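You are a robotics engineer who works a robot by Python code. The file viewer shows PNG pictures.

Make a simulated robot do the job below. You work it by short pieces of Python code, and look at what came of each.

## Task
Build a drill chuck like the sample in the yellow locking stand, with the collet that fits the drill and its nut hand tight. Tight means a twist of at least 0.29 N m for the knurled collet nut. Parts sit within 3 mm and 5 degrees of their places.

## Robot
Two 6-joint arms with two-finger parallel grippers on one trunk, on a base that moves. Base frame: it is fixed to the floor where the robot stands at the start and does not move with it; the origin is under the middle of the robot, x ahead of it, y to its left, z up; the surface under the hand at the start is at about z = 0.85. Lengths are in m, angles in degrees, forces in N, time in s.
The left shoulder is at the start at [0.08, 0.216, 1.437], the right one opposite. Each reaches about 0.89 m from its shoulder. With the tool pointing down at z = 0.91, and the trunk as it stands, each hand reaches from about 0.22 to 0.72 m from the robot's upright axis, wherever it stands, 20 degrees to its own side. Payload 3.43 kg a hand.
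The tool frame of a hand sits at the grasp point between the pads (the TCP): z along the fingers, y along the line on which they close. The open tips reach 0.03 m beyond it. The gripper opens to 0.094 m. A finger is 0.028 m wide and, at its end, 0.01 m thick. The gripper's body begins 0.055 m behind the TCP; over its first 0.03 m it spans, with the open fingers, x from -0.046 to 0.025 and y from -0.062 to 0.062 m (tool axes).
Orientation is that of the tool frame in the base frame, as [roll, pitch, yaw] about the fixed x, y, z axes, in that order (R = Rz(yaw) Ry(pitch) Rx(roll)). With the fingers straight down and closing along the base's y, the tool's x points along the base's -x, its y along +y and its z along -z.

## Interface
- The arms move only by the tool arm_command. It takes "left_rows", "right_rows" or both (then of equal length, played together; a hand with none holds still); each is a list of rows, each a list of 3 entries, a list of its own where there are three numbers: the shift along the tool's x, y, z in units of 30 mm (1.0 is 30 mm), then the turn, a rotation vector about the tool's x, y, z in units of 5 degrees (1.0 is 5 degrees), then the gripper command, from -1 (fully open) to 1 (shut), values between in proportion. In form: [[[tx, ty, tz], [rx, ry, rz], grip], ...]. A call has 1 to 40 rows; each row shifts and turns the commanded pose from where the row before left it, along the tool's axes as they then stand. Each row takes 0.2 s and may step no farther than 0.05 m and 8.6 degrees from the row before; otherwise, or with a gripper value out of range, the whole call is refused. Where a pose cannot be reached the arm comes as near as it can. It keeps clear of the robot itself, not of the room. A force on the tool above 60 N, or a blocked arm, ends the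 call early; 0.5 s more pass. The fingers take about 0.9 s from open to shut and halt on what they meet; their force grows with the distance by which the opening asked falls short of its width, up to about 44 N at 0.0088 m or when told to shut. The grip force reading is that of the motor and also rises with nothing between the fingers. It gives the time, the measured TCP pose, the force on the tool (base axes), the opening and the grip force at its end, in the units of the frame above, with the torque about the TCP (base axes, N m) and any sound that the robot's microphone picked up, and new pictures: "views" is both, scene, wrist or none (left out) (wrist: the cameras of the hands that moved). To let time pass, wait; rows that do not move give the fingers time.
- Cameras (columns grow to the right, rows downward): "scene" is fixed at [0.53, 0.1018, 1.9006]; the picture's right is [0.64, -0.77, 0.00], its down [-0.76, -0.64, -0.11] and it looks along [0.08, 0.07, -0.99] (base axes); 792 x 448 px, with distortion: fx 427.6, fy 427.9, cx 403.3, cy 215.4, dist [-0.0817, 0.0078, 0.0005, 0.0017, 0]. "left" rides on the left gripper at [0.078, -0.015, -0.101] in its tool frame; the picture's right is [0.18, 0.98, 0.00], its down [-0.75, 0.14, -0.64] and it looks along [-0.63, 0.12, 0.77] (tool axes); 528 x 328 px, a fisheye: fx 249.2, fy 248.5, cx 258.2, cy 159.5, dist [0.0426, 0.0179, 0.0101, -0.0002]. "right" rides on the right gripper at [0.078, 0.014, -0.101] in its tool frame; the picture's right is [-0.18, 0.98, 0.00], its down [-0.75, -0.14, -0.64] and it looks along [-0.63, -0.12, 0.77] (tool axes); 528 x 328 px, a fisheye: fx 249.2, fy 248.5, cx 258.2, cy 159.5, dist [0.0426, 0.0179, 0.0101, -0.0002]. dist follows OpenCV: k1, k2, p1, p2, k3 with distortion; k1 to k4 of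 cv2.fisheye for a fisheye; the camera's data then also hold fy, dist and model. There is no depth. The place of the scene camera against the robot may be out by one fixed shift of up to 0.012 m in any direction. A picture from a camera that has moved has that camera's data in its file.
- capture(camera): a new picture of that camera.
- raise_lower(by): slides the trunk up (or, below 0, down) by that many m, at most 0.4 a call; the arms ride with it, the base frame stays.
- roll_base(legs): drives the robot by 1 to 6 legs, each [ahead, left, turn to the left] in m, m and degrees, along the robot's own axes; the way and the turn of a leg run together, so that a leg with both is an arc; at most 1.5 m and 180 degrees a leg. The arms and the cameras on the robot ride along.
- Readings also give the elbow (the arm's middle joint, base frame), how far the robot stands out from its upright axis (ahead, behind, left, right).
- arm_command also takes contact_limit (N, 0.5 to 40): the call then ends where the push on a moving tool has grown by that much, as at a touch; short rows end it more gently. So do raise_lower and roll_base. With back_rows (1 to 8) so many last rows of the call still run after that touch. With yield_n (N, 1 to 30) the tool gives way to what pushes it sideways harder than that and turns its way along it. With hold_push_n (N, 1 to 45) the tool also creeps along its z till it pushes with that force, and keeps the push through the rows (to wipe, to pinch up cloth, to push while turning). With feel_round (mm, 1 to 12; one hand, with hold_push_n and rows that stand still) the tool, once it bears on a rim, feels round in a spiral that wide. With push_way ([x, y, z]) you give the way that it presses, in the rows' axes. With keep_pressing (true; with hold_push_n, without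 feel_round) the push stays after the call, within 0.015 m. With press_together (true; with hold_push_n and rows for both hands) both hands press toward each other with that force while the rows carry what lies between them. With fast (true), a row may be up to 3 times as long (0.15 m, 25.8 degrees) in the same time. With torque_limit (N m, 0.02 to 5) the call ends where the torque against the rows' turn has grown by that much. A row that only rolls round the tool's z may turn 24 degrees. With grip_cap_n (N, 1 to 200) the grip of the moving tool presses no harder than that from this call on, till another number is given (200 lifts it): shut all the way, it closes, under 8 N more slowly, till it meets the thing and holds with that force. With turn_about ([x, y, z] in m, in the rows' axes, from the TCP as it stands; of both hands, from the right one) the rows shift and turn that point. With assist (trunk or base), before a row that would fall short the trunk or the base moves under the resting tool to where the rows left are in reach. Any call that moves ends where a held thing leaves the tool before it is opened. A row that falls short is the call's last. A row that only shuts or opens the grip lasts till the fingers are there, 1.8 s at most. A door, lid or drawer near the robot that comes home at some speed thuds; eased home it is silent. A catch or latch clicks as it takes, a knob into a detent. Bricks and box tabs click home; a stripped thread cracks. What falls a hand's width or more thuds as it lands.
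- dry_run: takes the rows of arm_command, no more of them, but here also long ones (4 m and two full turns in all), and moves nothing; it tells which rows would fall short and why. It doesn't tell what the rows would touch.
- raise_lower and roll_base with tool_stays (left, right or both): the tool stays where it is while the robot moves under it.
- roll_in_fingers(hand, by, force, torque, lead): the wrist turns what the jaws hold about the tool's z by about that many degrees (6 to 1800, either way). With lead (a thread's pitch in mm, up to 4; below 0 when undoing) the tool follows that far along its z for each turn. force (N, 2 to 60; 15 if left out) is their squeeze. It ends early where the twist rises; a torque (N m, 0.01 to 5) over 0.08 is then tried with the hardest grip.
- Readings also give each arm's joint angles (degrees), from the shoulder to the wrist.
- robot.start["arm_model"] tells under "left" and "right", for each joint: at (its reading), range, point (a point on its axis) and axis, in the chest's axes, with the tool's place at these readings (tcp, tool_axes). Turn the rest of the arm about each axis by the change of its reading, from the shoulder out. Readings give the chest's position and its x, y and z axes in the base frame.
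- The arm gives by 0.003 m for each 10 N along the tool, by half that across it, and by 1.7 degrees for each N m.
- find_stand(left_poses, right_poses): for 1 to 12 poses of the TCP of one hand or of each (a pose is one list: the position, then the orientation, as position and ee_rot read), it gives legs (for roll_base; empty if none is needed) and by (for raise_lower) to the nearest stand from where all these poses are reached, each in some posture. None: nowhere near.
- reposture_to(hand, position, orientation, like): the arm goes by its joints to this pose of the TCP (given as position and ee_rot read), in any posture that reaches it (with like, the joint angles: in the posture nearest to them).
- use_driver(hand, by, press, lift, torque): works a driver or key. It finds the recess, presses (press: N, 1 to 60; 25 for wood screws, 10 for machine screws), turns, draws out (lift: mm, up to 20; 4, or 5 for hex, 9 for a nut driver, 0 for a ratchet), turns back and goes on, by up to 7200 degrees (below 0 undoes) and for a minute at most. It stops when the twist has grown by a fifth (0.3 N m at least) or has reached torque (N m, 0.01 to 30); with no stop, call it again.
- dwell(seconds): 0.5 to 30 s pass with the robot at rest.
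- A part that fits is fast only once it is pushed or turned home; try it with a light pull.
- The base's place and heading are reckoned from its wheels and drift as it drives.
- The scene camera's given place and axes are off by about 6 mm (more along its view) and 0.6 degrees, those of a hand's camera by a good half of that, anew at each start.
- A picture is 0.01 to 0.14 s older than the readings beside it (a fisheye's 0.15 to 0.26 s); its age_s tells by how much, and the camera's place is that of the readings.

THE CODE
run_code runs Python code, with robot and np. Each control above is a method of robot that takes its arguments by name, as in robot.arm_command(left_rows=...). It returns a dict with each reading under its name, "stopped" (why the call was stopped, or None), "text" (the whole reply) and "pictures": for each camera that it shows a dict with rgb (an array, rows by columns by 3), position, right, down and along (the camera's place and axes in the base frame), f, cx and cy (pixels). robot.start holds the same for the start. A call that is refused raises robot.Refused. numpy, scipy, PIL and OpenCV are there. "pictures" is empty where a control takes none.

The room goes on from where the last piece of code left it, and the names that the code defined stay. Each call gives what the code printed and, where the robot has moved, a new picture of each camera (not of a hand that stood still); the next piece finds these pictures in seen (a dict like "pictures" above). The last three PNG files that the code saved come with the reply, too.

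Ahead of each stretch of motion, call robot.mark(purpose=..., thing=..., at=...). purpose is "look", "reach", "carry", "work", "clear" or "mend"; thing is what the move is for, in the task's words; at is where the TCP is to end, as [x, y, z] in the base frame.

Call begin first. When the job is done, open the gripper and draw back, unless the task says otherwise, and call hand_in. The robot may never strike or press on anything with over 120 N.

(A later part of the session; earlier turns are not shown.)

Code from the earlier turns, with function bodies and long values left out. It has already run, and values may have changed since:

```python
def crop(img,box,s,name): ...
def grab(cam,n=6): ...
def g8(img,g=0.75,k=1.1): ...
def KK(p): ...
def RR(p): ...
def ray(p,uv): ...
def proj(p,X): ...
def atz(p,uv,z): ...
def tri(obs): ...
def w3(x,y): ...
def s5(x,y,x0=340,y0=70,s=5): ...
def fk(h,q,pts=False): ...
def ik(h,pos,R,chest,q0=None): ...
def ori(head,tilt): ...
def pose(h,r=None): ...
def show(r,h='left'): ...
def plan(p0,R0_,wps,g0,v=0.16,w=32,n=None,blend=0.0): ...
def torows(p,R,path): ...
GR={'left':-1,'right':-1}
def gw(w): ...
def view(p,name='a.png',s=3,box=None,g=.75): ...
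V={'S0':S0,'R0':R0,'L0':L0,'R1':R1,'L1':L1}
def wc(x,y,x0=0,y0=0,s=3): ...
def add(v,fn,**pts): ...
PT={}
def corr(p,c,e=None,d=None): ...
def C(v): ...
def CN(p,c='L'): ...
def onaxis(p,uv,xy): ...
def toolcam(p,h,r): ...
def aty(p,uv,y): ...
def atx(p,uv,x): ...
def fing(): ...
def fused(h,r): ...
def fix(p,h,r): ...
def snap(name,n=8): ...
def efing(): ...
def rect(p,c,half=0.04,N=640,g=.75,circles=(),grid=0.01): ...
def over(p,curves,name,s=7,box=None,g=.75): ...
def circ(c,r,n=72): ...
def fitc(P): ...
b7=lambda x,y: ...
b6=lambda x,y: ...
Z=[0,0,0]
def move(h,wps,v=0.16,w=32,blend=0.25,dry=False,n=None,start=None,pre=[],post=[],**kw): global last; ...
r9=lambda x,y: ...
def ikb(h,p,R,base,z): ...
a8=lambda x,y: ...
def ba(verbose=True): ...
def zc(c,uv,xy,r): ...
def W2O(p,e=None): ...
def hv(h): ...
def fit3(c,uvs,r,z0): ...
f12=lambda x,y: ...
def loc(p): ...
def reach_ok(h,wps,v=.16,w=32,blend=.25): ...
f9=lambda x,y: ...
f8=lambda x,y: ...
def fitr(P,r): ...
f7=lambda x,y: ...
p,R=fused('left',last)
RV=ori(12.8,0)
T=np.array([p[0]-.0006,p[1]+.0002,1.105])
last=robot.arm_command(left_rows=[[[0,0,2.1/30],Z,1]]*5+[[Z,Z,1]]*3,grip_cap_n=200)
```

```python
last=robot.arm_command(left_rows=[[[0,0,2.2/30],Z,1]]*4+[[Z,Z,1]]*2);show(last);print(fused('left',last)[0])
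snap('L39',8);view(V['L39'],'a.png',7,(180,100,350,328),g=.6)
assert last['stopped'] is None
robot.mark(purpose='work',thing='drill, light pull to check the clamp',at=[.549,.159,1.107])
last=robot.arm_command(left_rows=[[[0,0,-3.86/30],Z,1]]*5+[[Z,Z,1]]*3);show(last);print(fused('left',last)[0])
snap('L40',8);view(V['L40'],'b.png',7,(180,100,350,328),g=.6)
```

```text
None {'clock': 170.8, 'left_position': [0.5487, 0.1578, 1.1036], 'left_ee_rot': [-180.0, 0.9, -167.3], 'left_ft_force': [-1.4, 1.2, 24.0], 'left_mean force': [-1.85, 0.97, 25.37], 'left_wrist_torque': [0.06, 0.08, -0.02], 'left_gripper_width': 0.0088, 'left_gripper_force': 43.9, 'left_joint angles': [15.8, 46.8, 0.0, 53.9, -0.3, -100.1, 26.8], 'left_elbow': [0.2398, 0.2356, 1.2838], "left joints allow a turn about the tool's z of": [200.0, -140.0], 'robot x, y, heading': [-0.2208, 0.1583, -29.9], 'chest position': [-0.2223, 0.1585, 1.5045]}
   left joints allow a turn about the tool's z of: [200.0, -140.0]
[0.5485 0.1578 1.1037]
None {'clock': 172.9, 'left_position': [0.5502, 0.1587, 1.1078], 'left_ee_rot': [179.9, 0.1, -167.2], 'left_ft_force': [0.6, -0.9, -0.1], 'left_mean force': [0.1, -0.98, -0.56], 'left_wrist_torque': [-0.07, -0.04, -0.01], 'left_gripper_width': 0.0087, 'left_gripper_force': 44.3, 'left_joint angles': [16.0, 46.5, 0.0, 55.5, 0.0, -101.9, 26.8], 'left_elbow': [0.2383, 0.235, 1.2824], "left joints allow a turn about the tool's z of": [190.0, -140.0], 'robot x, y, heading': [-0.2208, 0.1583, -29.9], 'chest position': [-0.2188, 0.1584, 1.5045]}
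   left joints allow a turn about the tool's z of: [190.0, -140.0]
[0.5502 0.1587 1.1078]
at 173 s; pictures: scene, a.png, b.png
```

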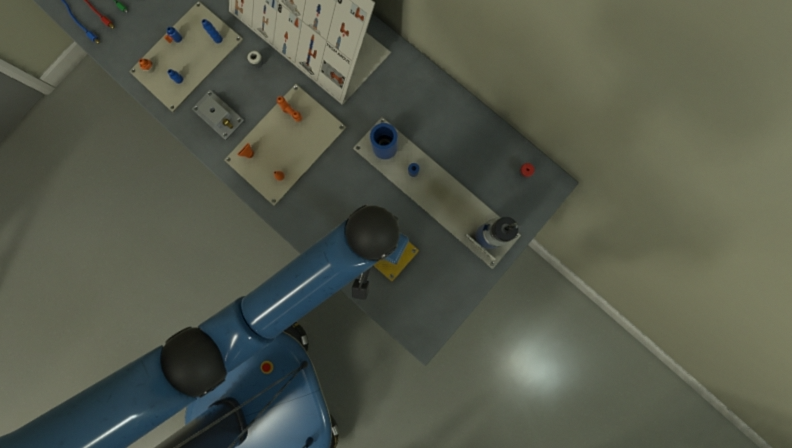

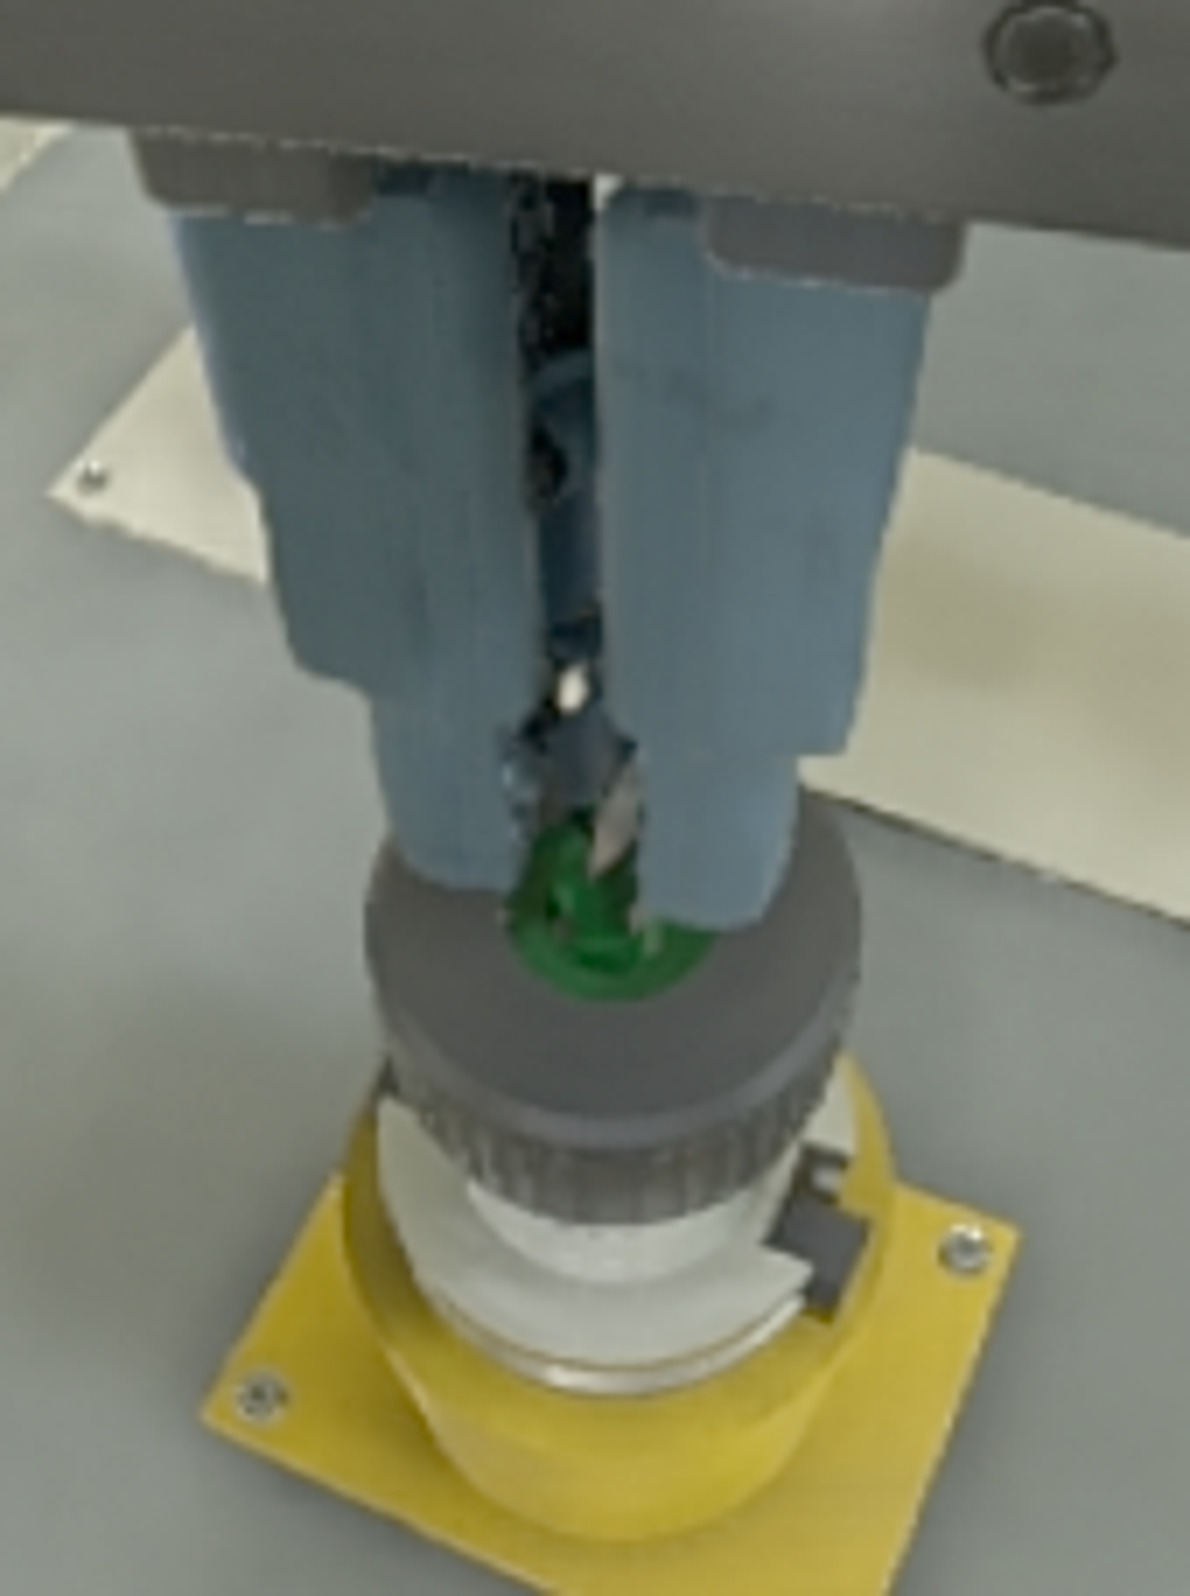

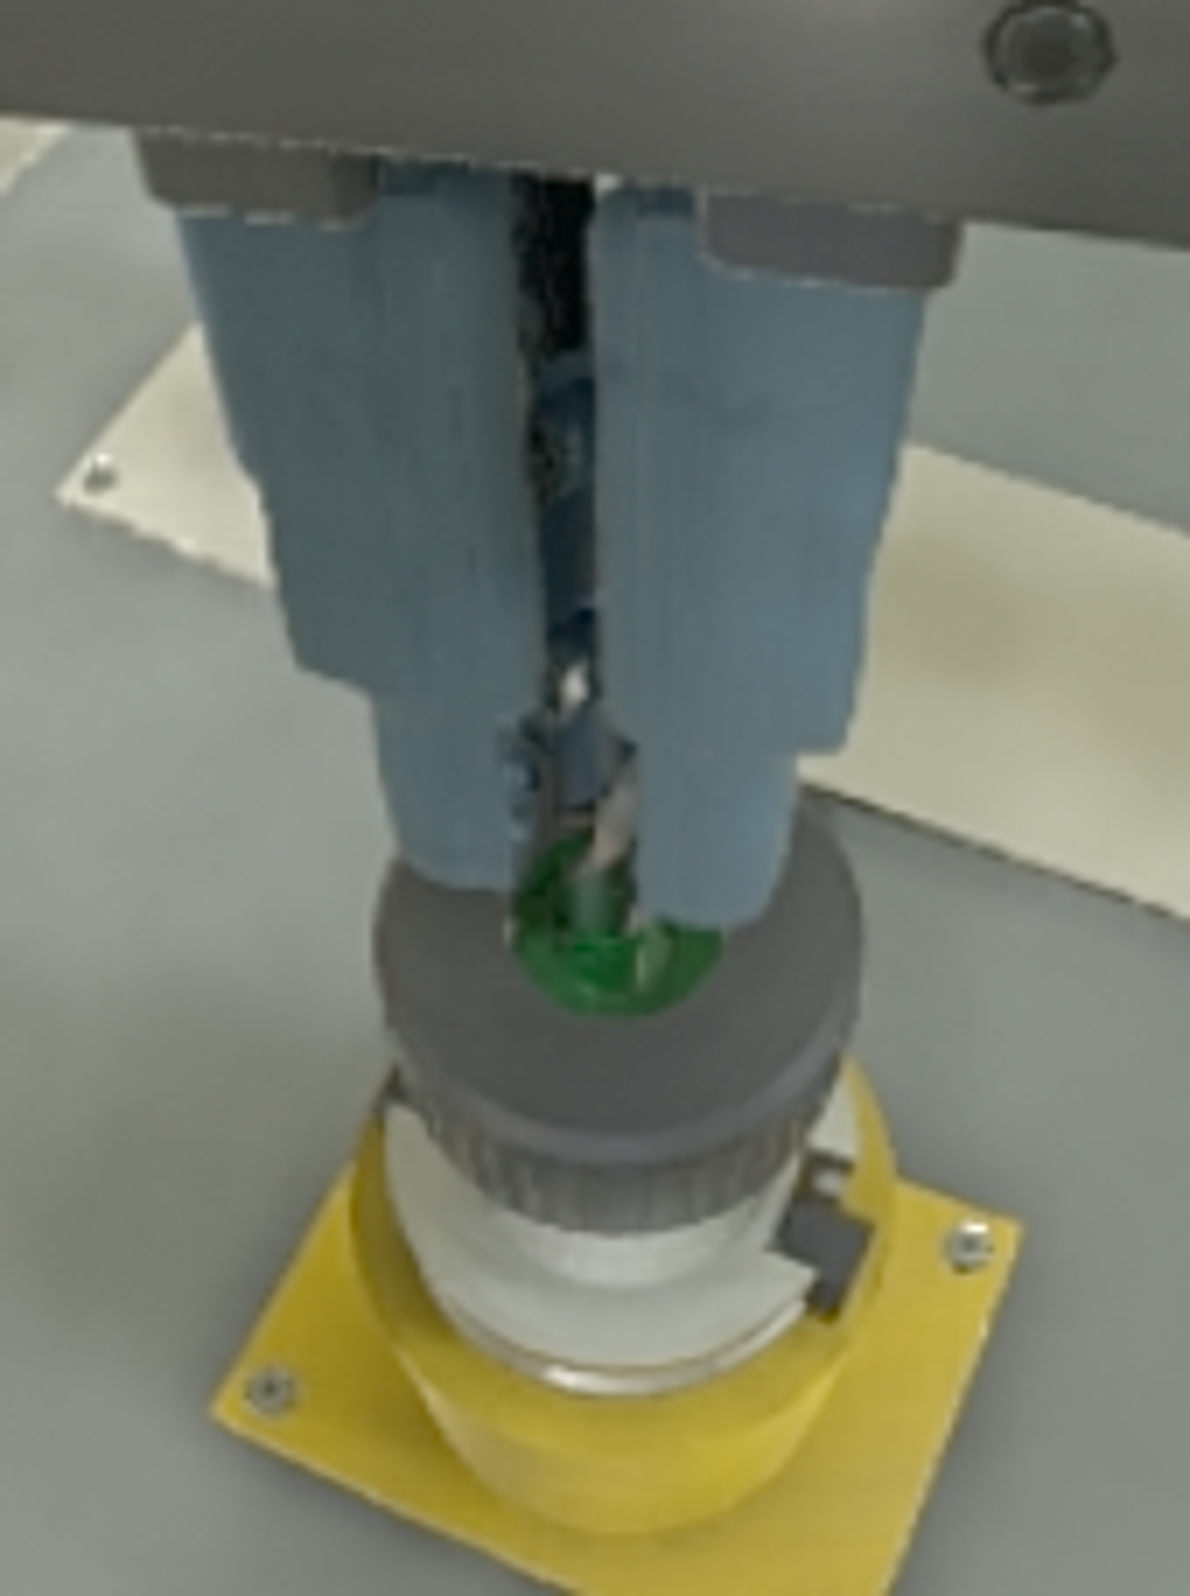

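```python
p,R=fused('left',last);T=np.array([.5493,.1591,1.0705])
robot.mark(purpose='reach',thing='knurled collet nut',at=T.tolist())
go=gw(.062)
last=robot.arm_command(left_rows=[[[0,0,2.3/30],Z,1]]*2+[[Z,Z,1],[Z,Z,go]]);GR['left']=go
print(last['left_gripper_width'],fused('left',last)[0]);assert last['left_gripper_width']>.057
move('left',[(T,RV,go)],v=.05,post=[[Z,Z,go]]*2)
snap('L41',8);view(V['L41'],'a.png',7,(180,100,350,328),g=.6)
```

```text
0.0616 [0.549  0.1594 1.1036]
None {'clock': 176.8, 'left_position': [0.5499, 0.159, 1.0704], 'left_ee_rot': [180.0, 0.2, -167.1], 'left_ft_force': [0.0, 0.1, -0.3], 'left_mean force': [0.01, -0.01, -0.06], 'left_wrist_torque': [-0.01, 0.0, 0.03], 'left_gripper_width': 0.0616, 'left_gripper_force': 0.0, 'left_joint angles': [15.9, 45.9, 0.0, 50.0, -0.1, -95.6, 26.8], 'left_elbow': [0.2358, 0.2355, 1.2789], "left joints allow a turn about the tool's z of": [190.0, -140.0], 'robot x, y, heading': [-0.2208, 0.1583, -29.9], 'chest position': [-0.2189, 0.1588, 1.5045]}
   left joints allow a turn about the tool's z of: [190.0, -140.0]
fused [0.5499 0.159  1.0704] err mm [ 0.6 -0.1 -0.1] deg [ 0.04 -0.19  0.1 ]
at 177 s; pictures: scene, left, a.png
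```

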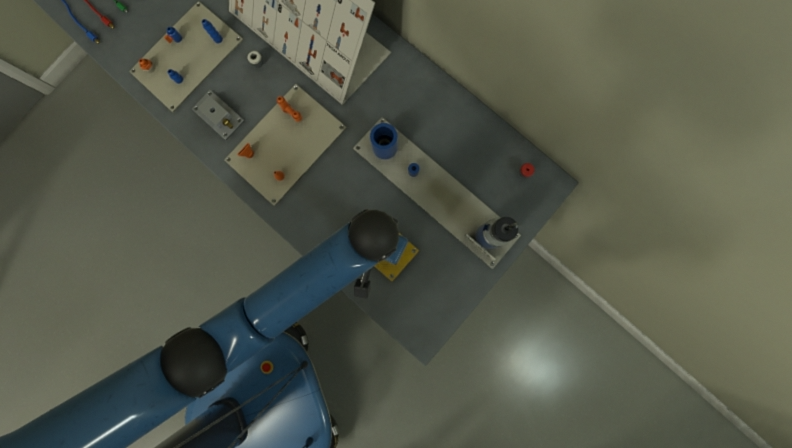

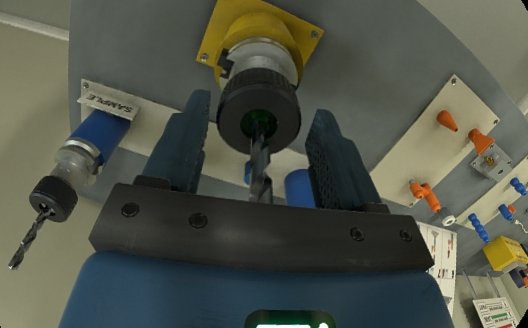

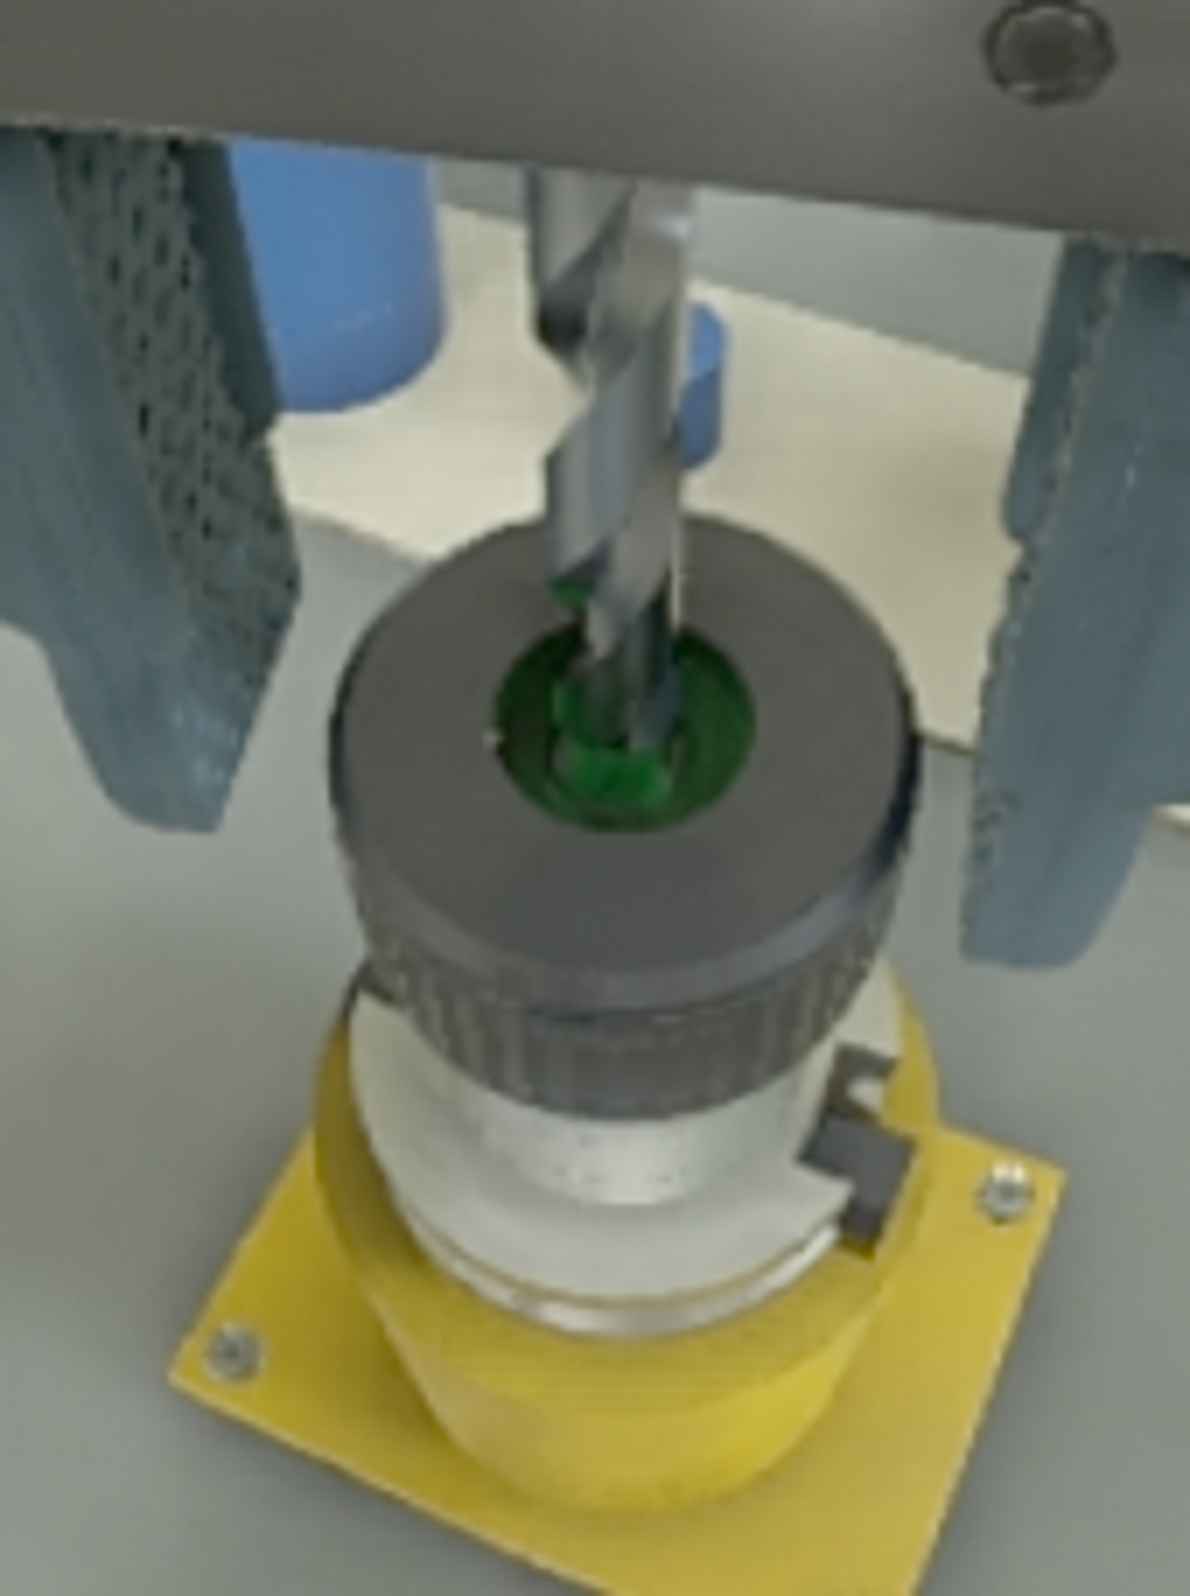

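```python
robot.mark(purpose='work',thing='knurled collet nut',at=[.5498,.158,1.0704])
last=robot.arm_command(left_rows=[[[0,-1.3/30,0],Z,gw(.057)],[Z,Z,1]]);GR['left']=1;show(last)
tot=0;st=1.0;prev=last['left_wrist_torque'][2]
for i in range(8):
    last=robot.arm_command(left_rows=[[Z,[0,0,st/5],1]]);tot+=st;tq=last['left_wrist_torque'][2]
    print(round(tot,1),last['left_ee_rot'],last['left_wrist_torque'],last['left_ft_force'],last['left_gripper_width'],last['stopped'],[l for l in last['text'].split('\n') if 'sound' in l or 'heard' in l])
    if tq>=.56 or last['stopped']: break
    st=float(np.clip((.6-tq)/max((tq-prev)/st,.02),.5,2 if tq<.3 else 5));prev=tq
snap('L42',8);view(V['L42'],'a.png',7,(180,100,350,328),g=.6)
```

```text
None {'clock': 177.9, 'left_position': [0.5496, 0.1586, 1.0681], 'left_ee_rot': [179.9, -0.1, -167.1], 'left_ft_force': [1.2, 2.1, 1.6], 'left_wrist_torque': [0.3, 0.12, 0.02], 'left_gripper_width': 0.0491, 'left_gripper_force': 43.5, 'left_joint angles': [15.7, 46.7, 0.0, 48.5, -0.2, -95.2, 27.1], 'left_elbow': [0.2388, 0.236, 1.2822], "left joints allow a turn about the tool's z of": [200.0, -140.0], 'robot x, y, heading': [-0.2208, 0.1584, -29.9], 'chest position': [-0.2174, 0.159, 1.5044]}
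   left joints allow a turn about the tool's z of: [200.0, -140.0]
1.0 [179.8, 0.1, -167.8] [-0.18, -0.15, 0.17] [0.4, 2.3, 0.6] 0.0491 None []
3.0 [179.8, 0.1, -170.0] [0.23, 0.07, 0.06] [3.3, 0.9, 0.1] 0.0491 None []
5.0 [179.7, -0.2, -171.2] [0.0, 0.05, 0.62] [-0.4, 1.4, 1.3] 0.0491 None []
at 179 s; pictures: scene, left, a.png
```

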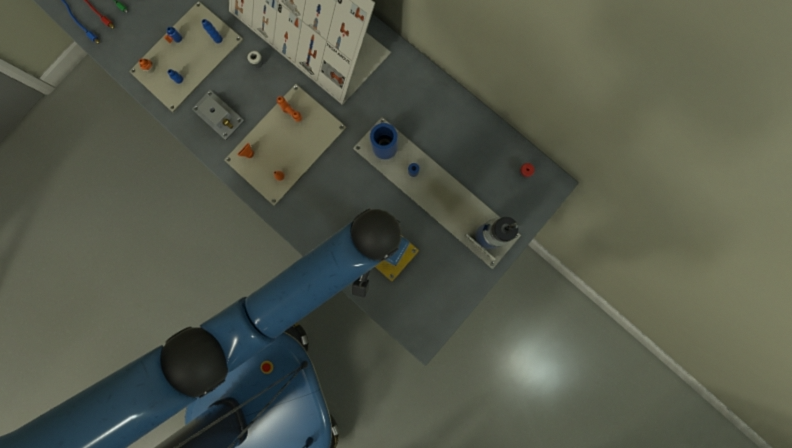

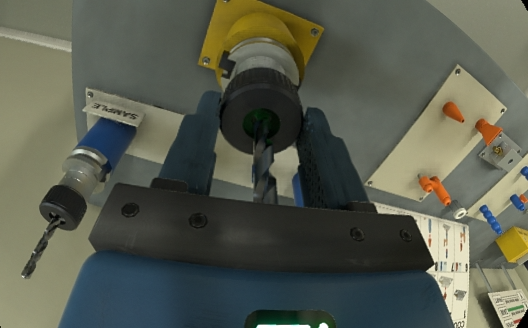

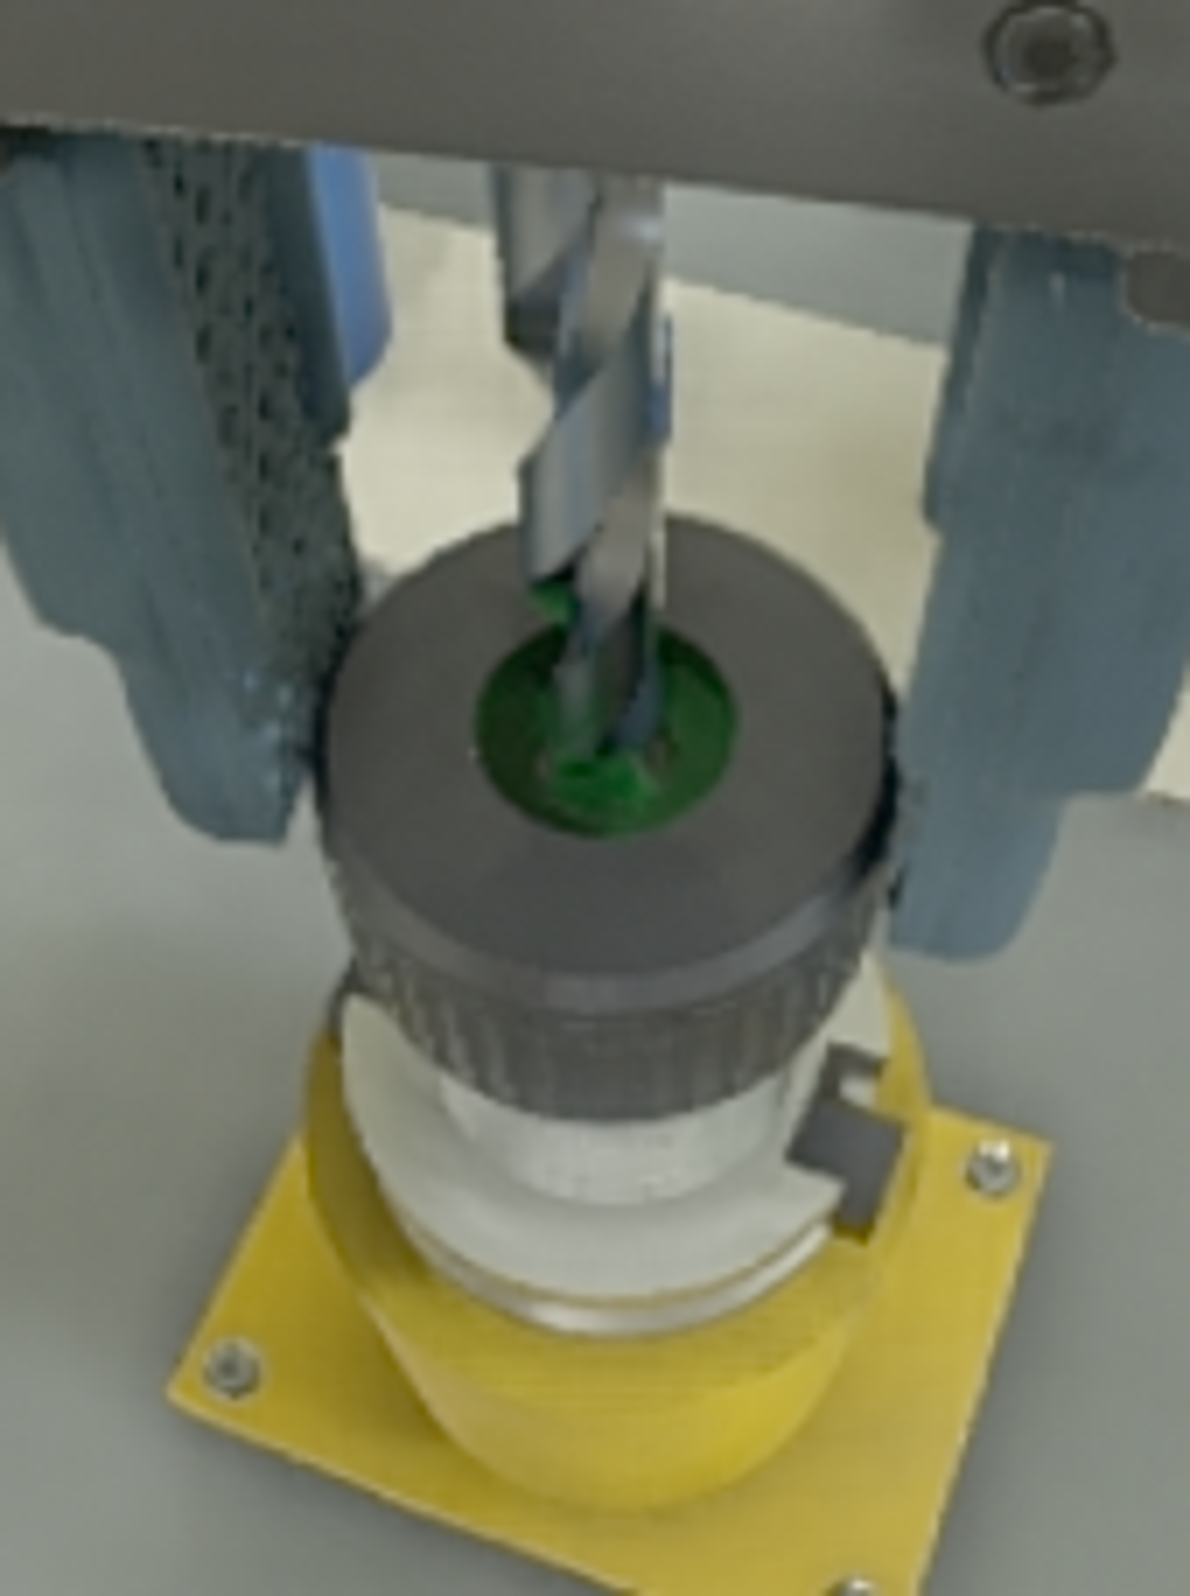

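```python
last=robot.dwell(seconds=.5);print('held twist',last['left_wrist_torque'],last['left_ee_rot'])
assert last['left_wrist_torque'][2]>.4
robot.mark(purpose='work',thing='drill, light pull to check the clamp',at=[.549,.159,1.10])
last=robot.arm_command(left_rows=[[Z,[0,0,-.2],1],[Z,Z,gw(.06)]]);GR['left']=gw(.06)
p,R=fused('left',last);assert last['left_gripper_width']>.056
RV=ori(8.8,0);T=np.array([.5493,.1589,1.102])
move('left',[(T-[0,0,.02],RV,gw(.058)),(T,RV,gw(.022))],v=.05,post=[[Z,Z,1]]);z0=fused('left',last)[0][2]
last=robot.arm_command(left_rows=[[Z,Z,1],[[0,0,-1.4/30],Z,1],[[0,0,-1.4/30],Z,1],[Z,Z,1],[Z,Z,1],[Z,Z,1]]);GR['left']=1;show(last);print(fused('left',last)[0][2]-z0)
```

```text
held twist [0.02, 0.0, 0.57] [179.9, -0.1, -171.3]
None {'clock': 183.0, 'left_position': [0.547, 0.1581, 1.103], 'left_ee_rot': [-180.0, 0.1, -171.0], 'left_ft_force': [0.3, -1.9, 0.4], 'left_wrist_torque': [-0.02, -0.06, -0.02], 'left_gripper_width': 0.0087, 'left_gripper_force': 43.4, 'left_joint angles': [15.9, 46.4, 0.0, 55.0, 0.0, -101.3, 23.0], 'left_elbow': [0.2358, 0.2353, 1.2795], "left joints allow a turn about the tool's z of": [190.0, -150.0], 'robot x, y, heading': [-0.2208, 0.1583, -29.9], 'chest position': [-0.2151, 0.1579, 1.5047]}
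   left joints allow a turn about the tool's z of: [190.0, -150.0]
fused [0.547  0.1581 1.103 ] err mm [-2.3 -0.8  1. ] deg [ 0.02 -0.1   0.2 ]
None {'clock': 184.3, 'left_position': [0.5484, 0.1588, 1.1041], 'left_ee_rot': [-179.9, 0.1, -171.0], 'left_ft_force': [0.3, -1.2, -0.6], 'left_mean force': [0.82, -1.75, -1.38], 'left_wrist_torque': [-0.1, -0.07, 0.02], 'left_gripper_width': 0.0087, 'left_gripper_force': 44.7, 'left_joint angles': [15.9, 46.4, 0.0, 55.4, 0.0, -101.6, 23.0], 'left_elbow': [0.2373, 0.2343, 1.281], "left joints allow a turn about the tool's z of": [190.0, -150.0], 'robot x, y, heading': [-0.2208, 0.1583, -29.9], 'chest position': [-0.2147, 0.1578, 1.5047]}
   left joints allow a turn about the tool's z of: [190.0, -150.0]
0.0014262875837858235
at 184 s; pictures: scene, left
```

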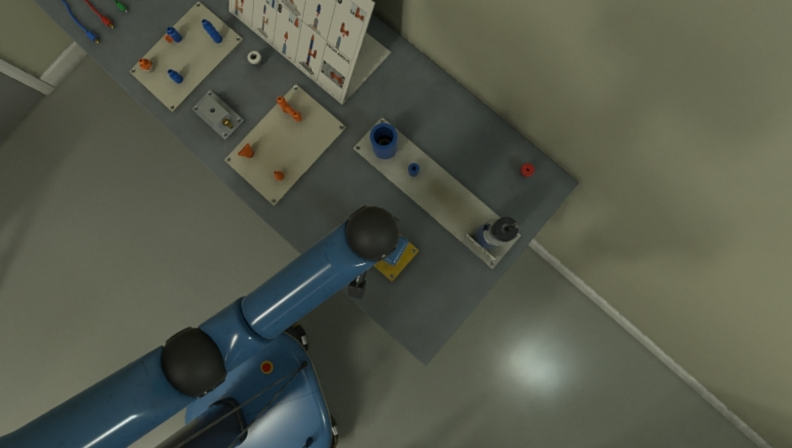

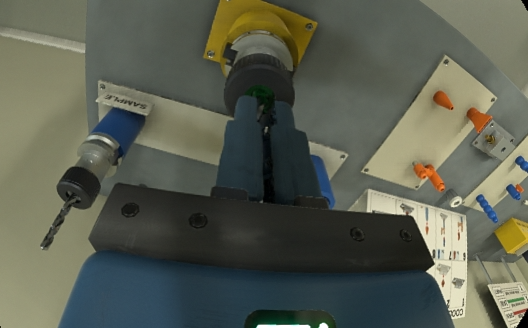

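```python
robot.mark(purpose='work',thing='drill, set on its stop',at=[.5485,.1588,1.102])
last=robot.arm_command(left_rows=[[[0,0,2.4/30],Z,1]]*3+[[Z,Z,1]]*2);print(last['left_ft_force'],last.get('left_mean force'),fused('left',last)[0])
assert last['left_ft_force'][2]>2
T=np.array([.43,.165,1.15])
robot.mark(purpose='clear',thing='finished drill chuck',at=T.tolist())
last=robot.arm_command(left_rows=[[[0,0,-4/30],Z,1],[Z,Z,gw(.05)]]);GR['left']=gw(.05);assert last['left_gripper_width']>.04
p,R=fused('left',last)
wps=[(p+[-.012,-.002,.04],R,-1),(T,ori(-15,25),-1)]
assert reach_ok('left',wps,v=.11)
move('left',wps,v=.11,post=[[Z,Z,-1]]*2)
snap('L43',12);view(V['L43'],'a.png',8,(200,130,380,328),g=.7);V['S43']=grab('scene',10);view(V['S43'],'b.png',3,(120,0,600,300))
```

```text
[1.5, -1.1, 7.5] [0.75, -1.28, 7.38] [0.5475 0.1589 1.1029]
10 every row is in reach
None {'clock': 189.9, 'left_position': [0.4298, 0.1664, 1.1501], 'left_ee_rot': [-179.6, 24.9, 165.1], 'left_ft_force': [0.7, -0.7, -0.2], 'left_mean force': [0.15, 0.28, 0.24], 'left_wrist_torque': [-0.02, 0.01, -0.01], 'left_gripper_width': 0.094, 'left_gripper_force': 0.0, 'left_joint angles': [13.3, 15.8, 0.0, 113.1, -0.4, -103.9, 1.5], 'left_elbow': [0.0886, 0.2694, 1.1657], "left joints allow a turn about the tool's z of": [170.0, -170.0], 'robot x, y, heading': [-0.2208, 0.1583, -29.9], 'chest position': [-0.2165, 0.159, 1.5059]}
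   left joints allow a turn about the tool's z of: [170.0, -170.0]
fused [0.4302 0.1666 1.1507] err mm [0.2 1.6 0.7] deg [-0.32  0.16 -0.04]
at 190 s; pictures: scene, left, a.png, b.png
```

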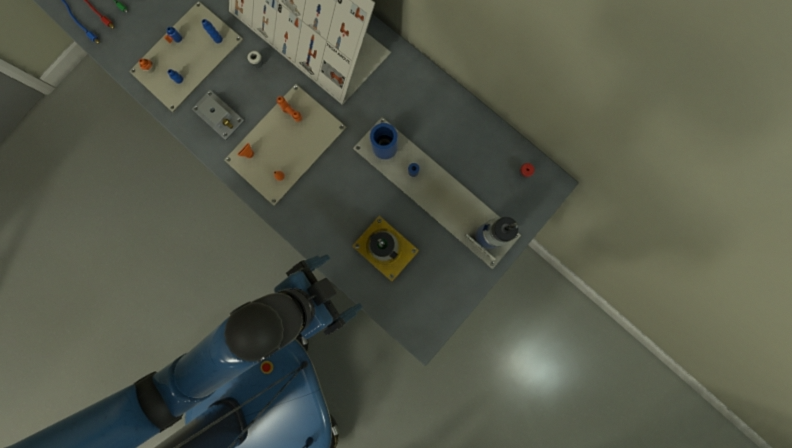

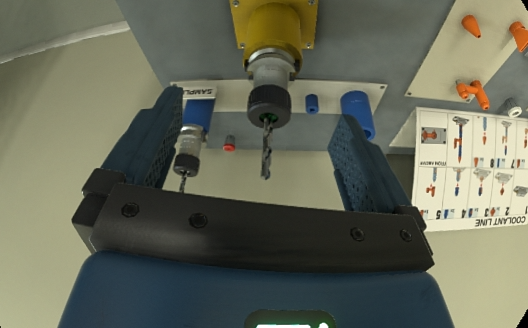

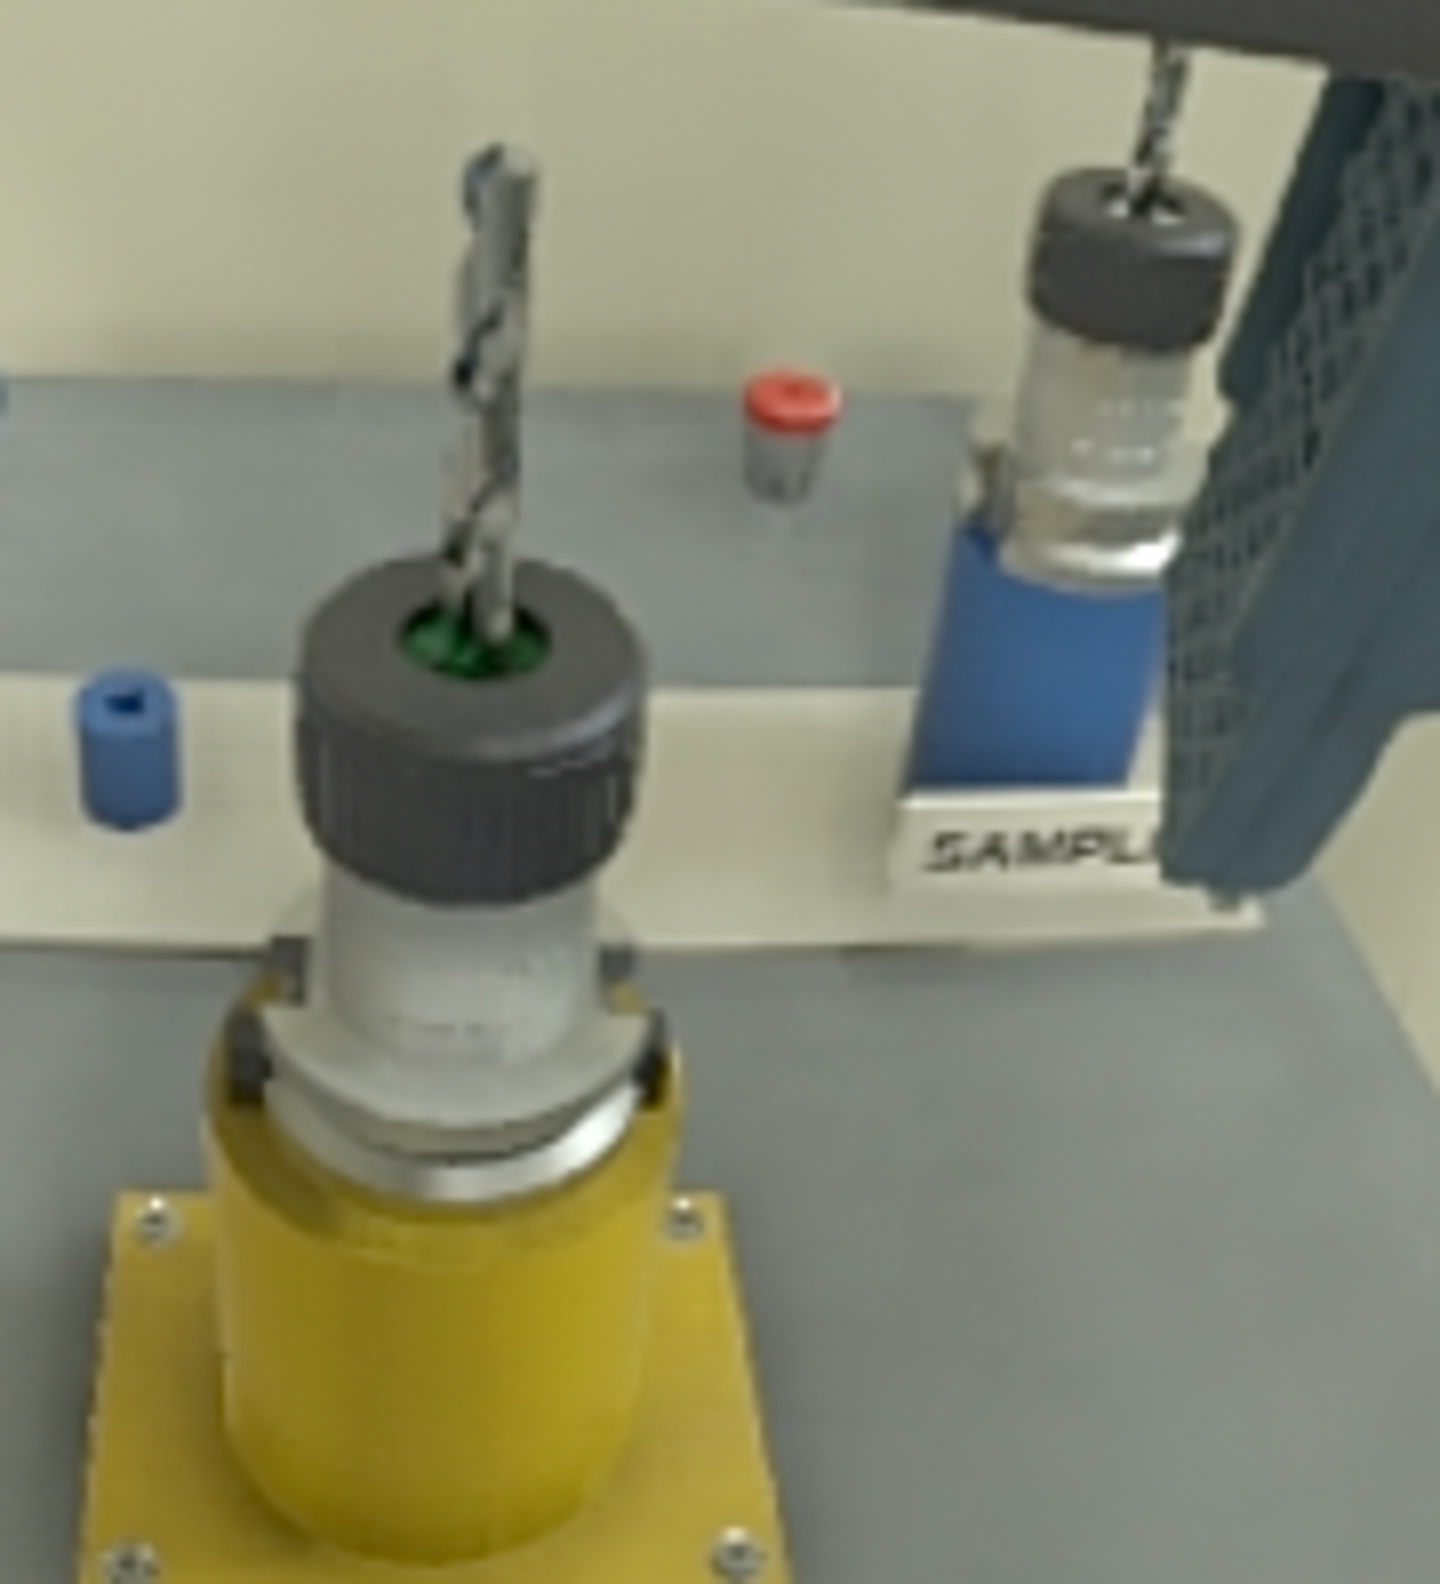

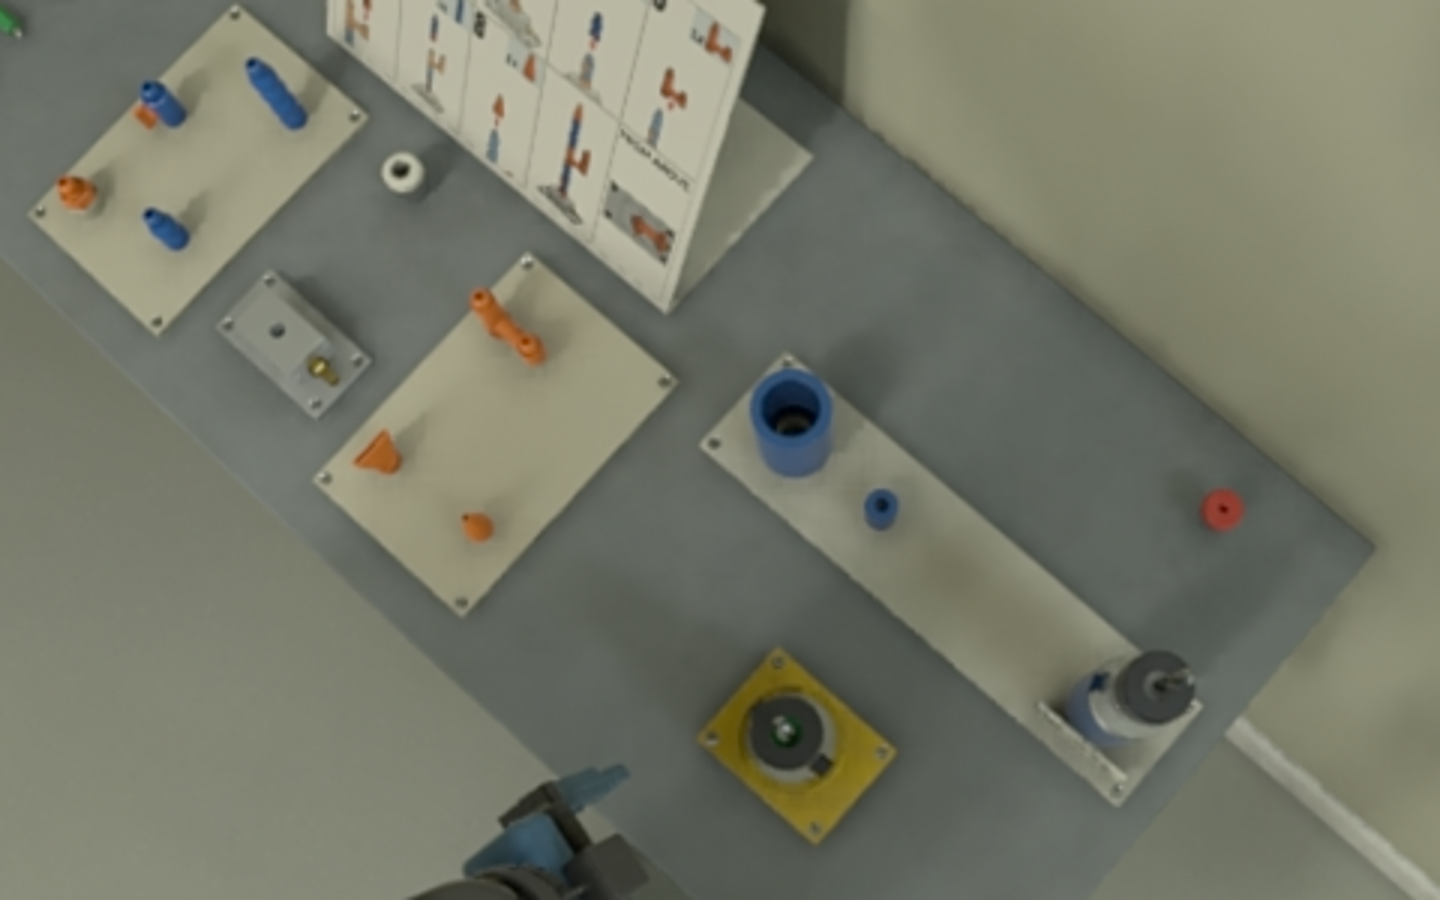

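```python
c=CN(V['L43']);f8=lambda x,y:wc(x,y,200,130,8);a2=np.array([.549,.159])
fb=zc(c,f8(447,1219),a2,.0315);nt=onaxis(c,f8(475,641),a2);tp=onaxis(c,f8(502,145),a2);nb=zc(c,f8(463,905),a2,.025)
print('built: flange bottom',fb,'nut bottom',nb-fb,'nut top',nt[2]-fb,'tip',tp[2]-fb,'lean',np.degrees(np.linalg.norm((tp-nt)[:2])/(tp-nt)[2]))
c=C('L7');sx=PT['snut'][:2];fb=zc(c,a8(920,888),sx,.0315)
print('sample: nut bottom',zc(c,a8(1020,615),sx,.025)-fb,'nut top',PT['snut'][2]-fb,'tip',PT['stip'][2]-fb)
```

```text
built: flange bottom 0.959 nut bottom 0.06110000000000004 nut top 0.08872634282020175 tip 0.16319153496747119 lean 0.7696301981689035
sample: nut bottom 0.061900000000000066 nut top 0.09033484273754544 tip 0.16559837915118636
at 190 s; pictures: none, as the robot has not moved
```

Request:
hand_in()

```text
Handed in.
```

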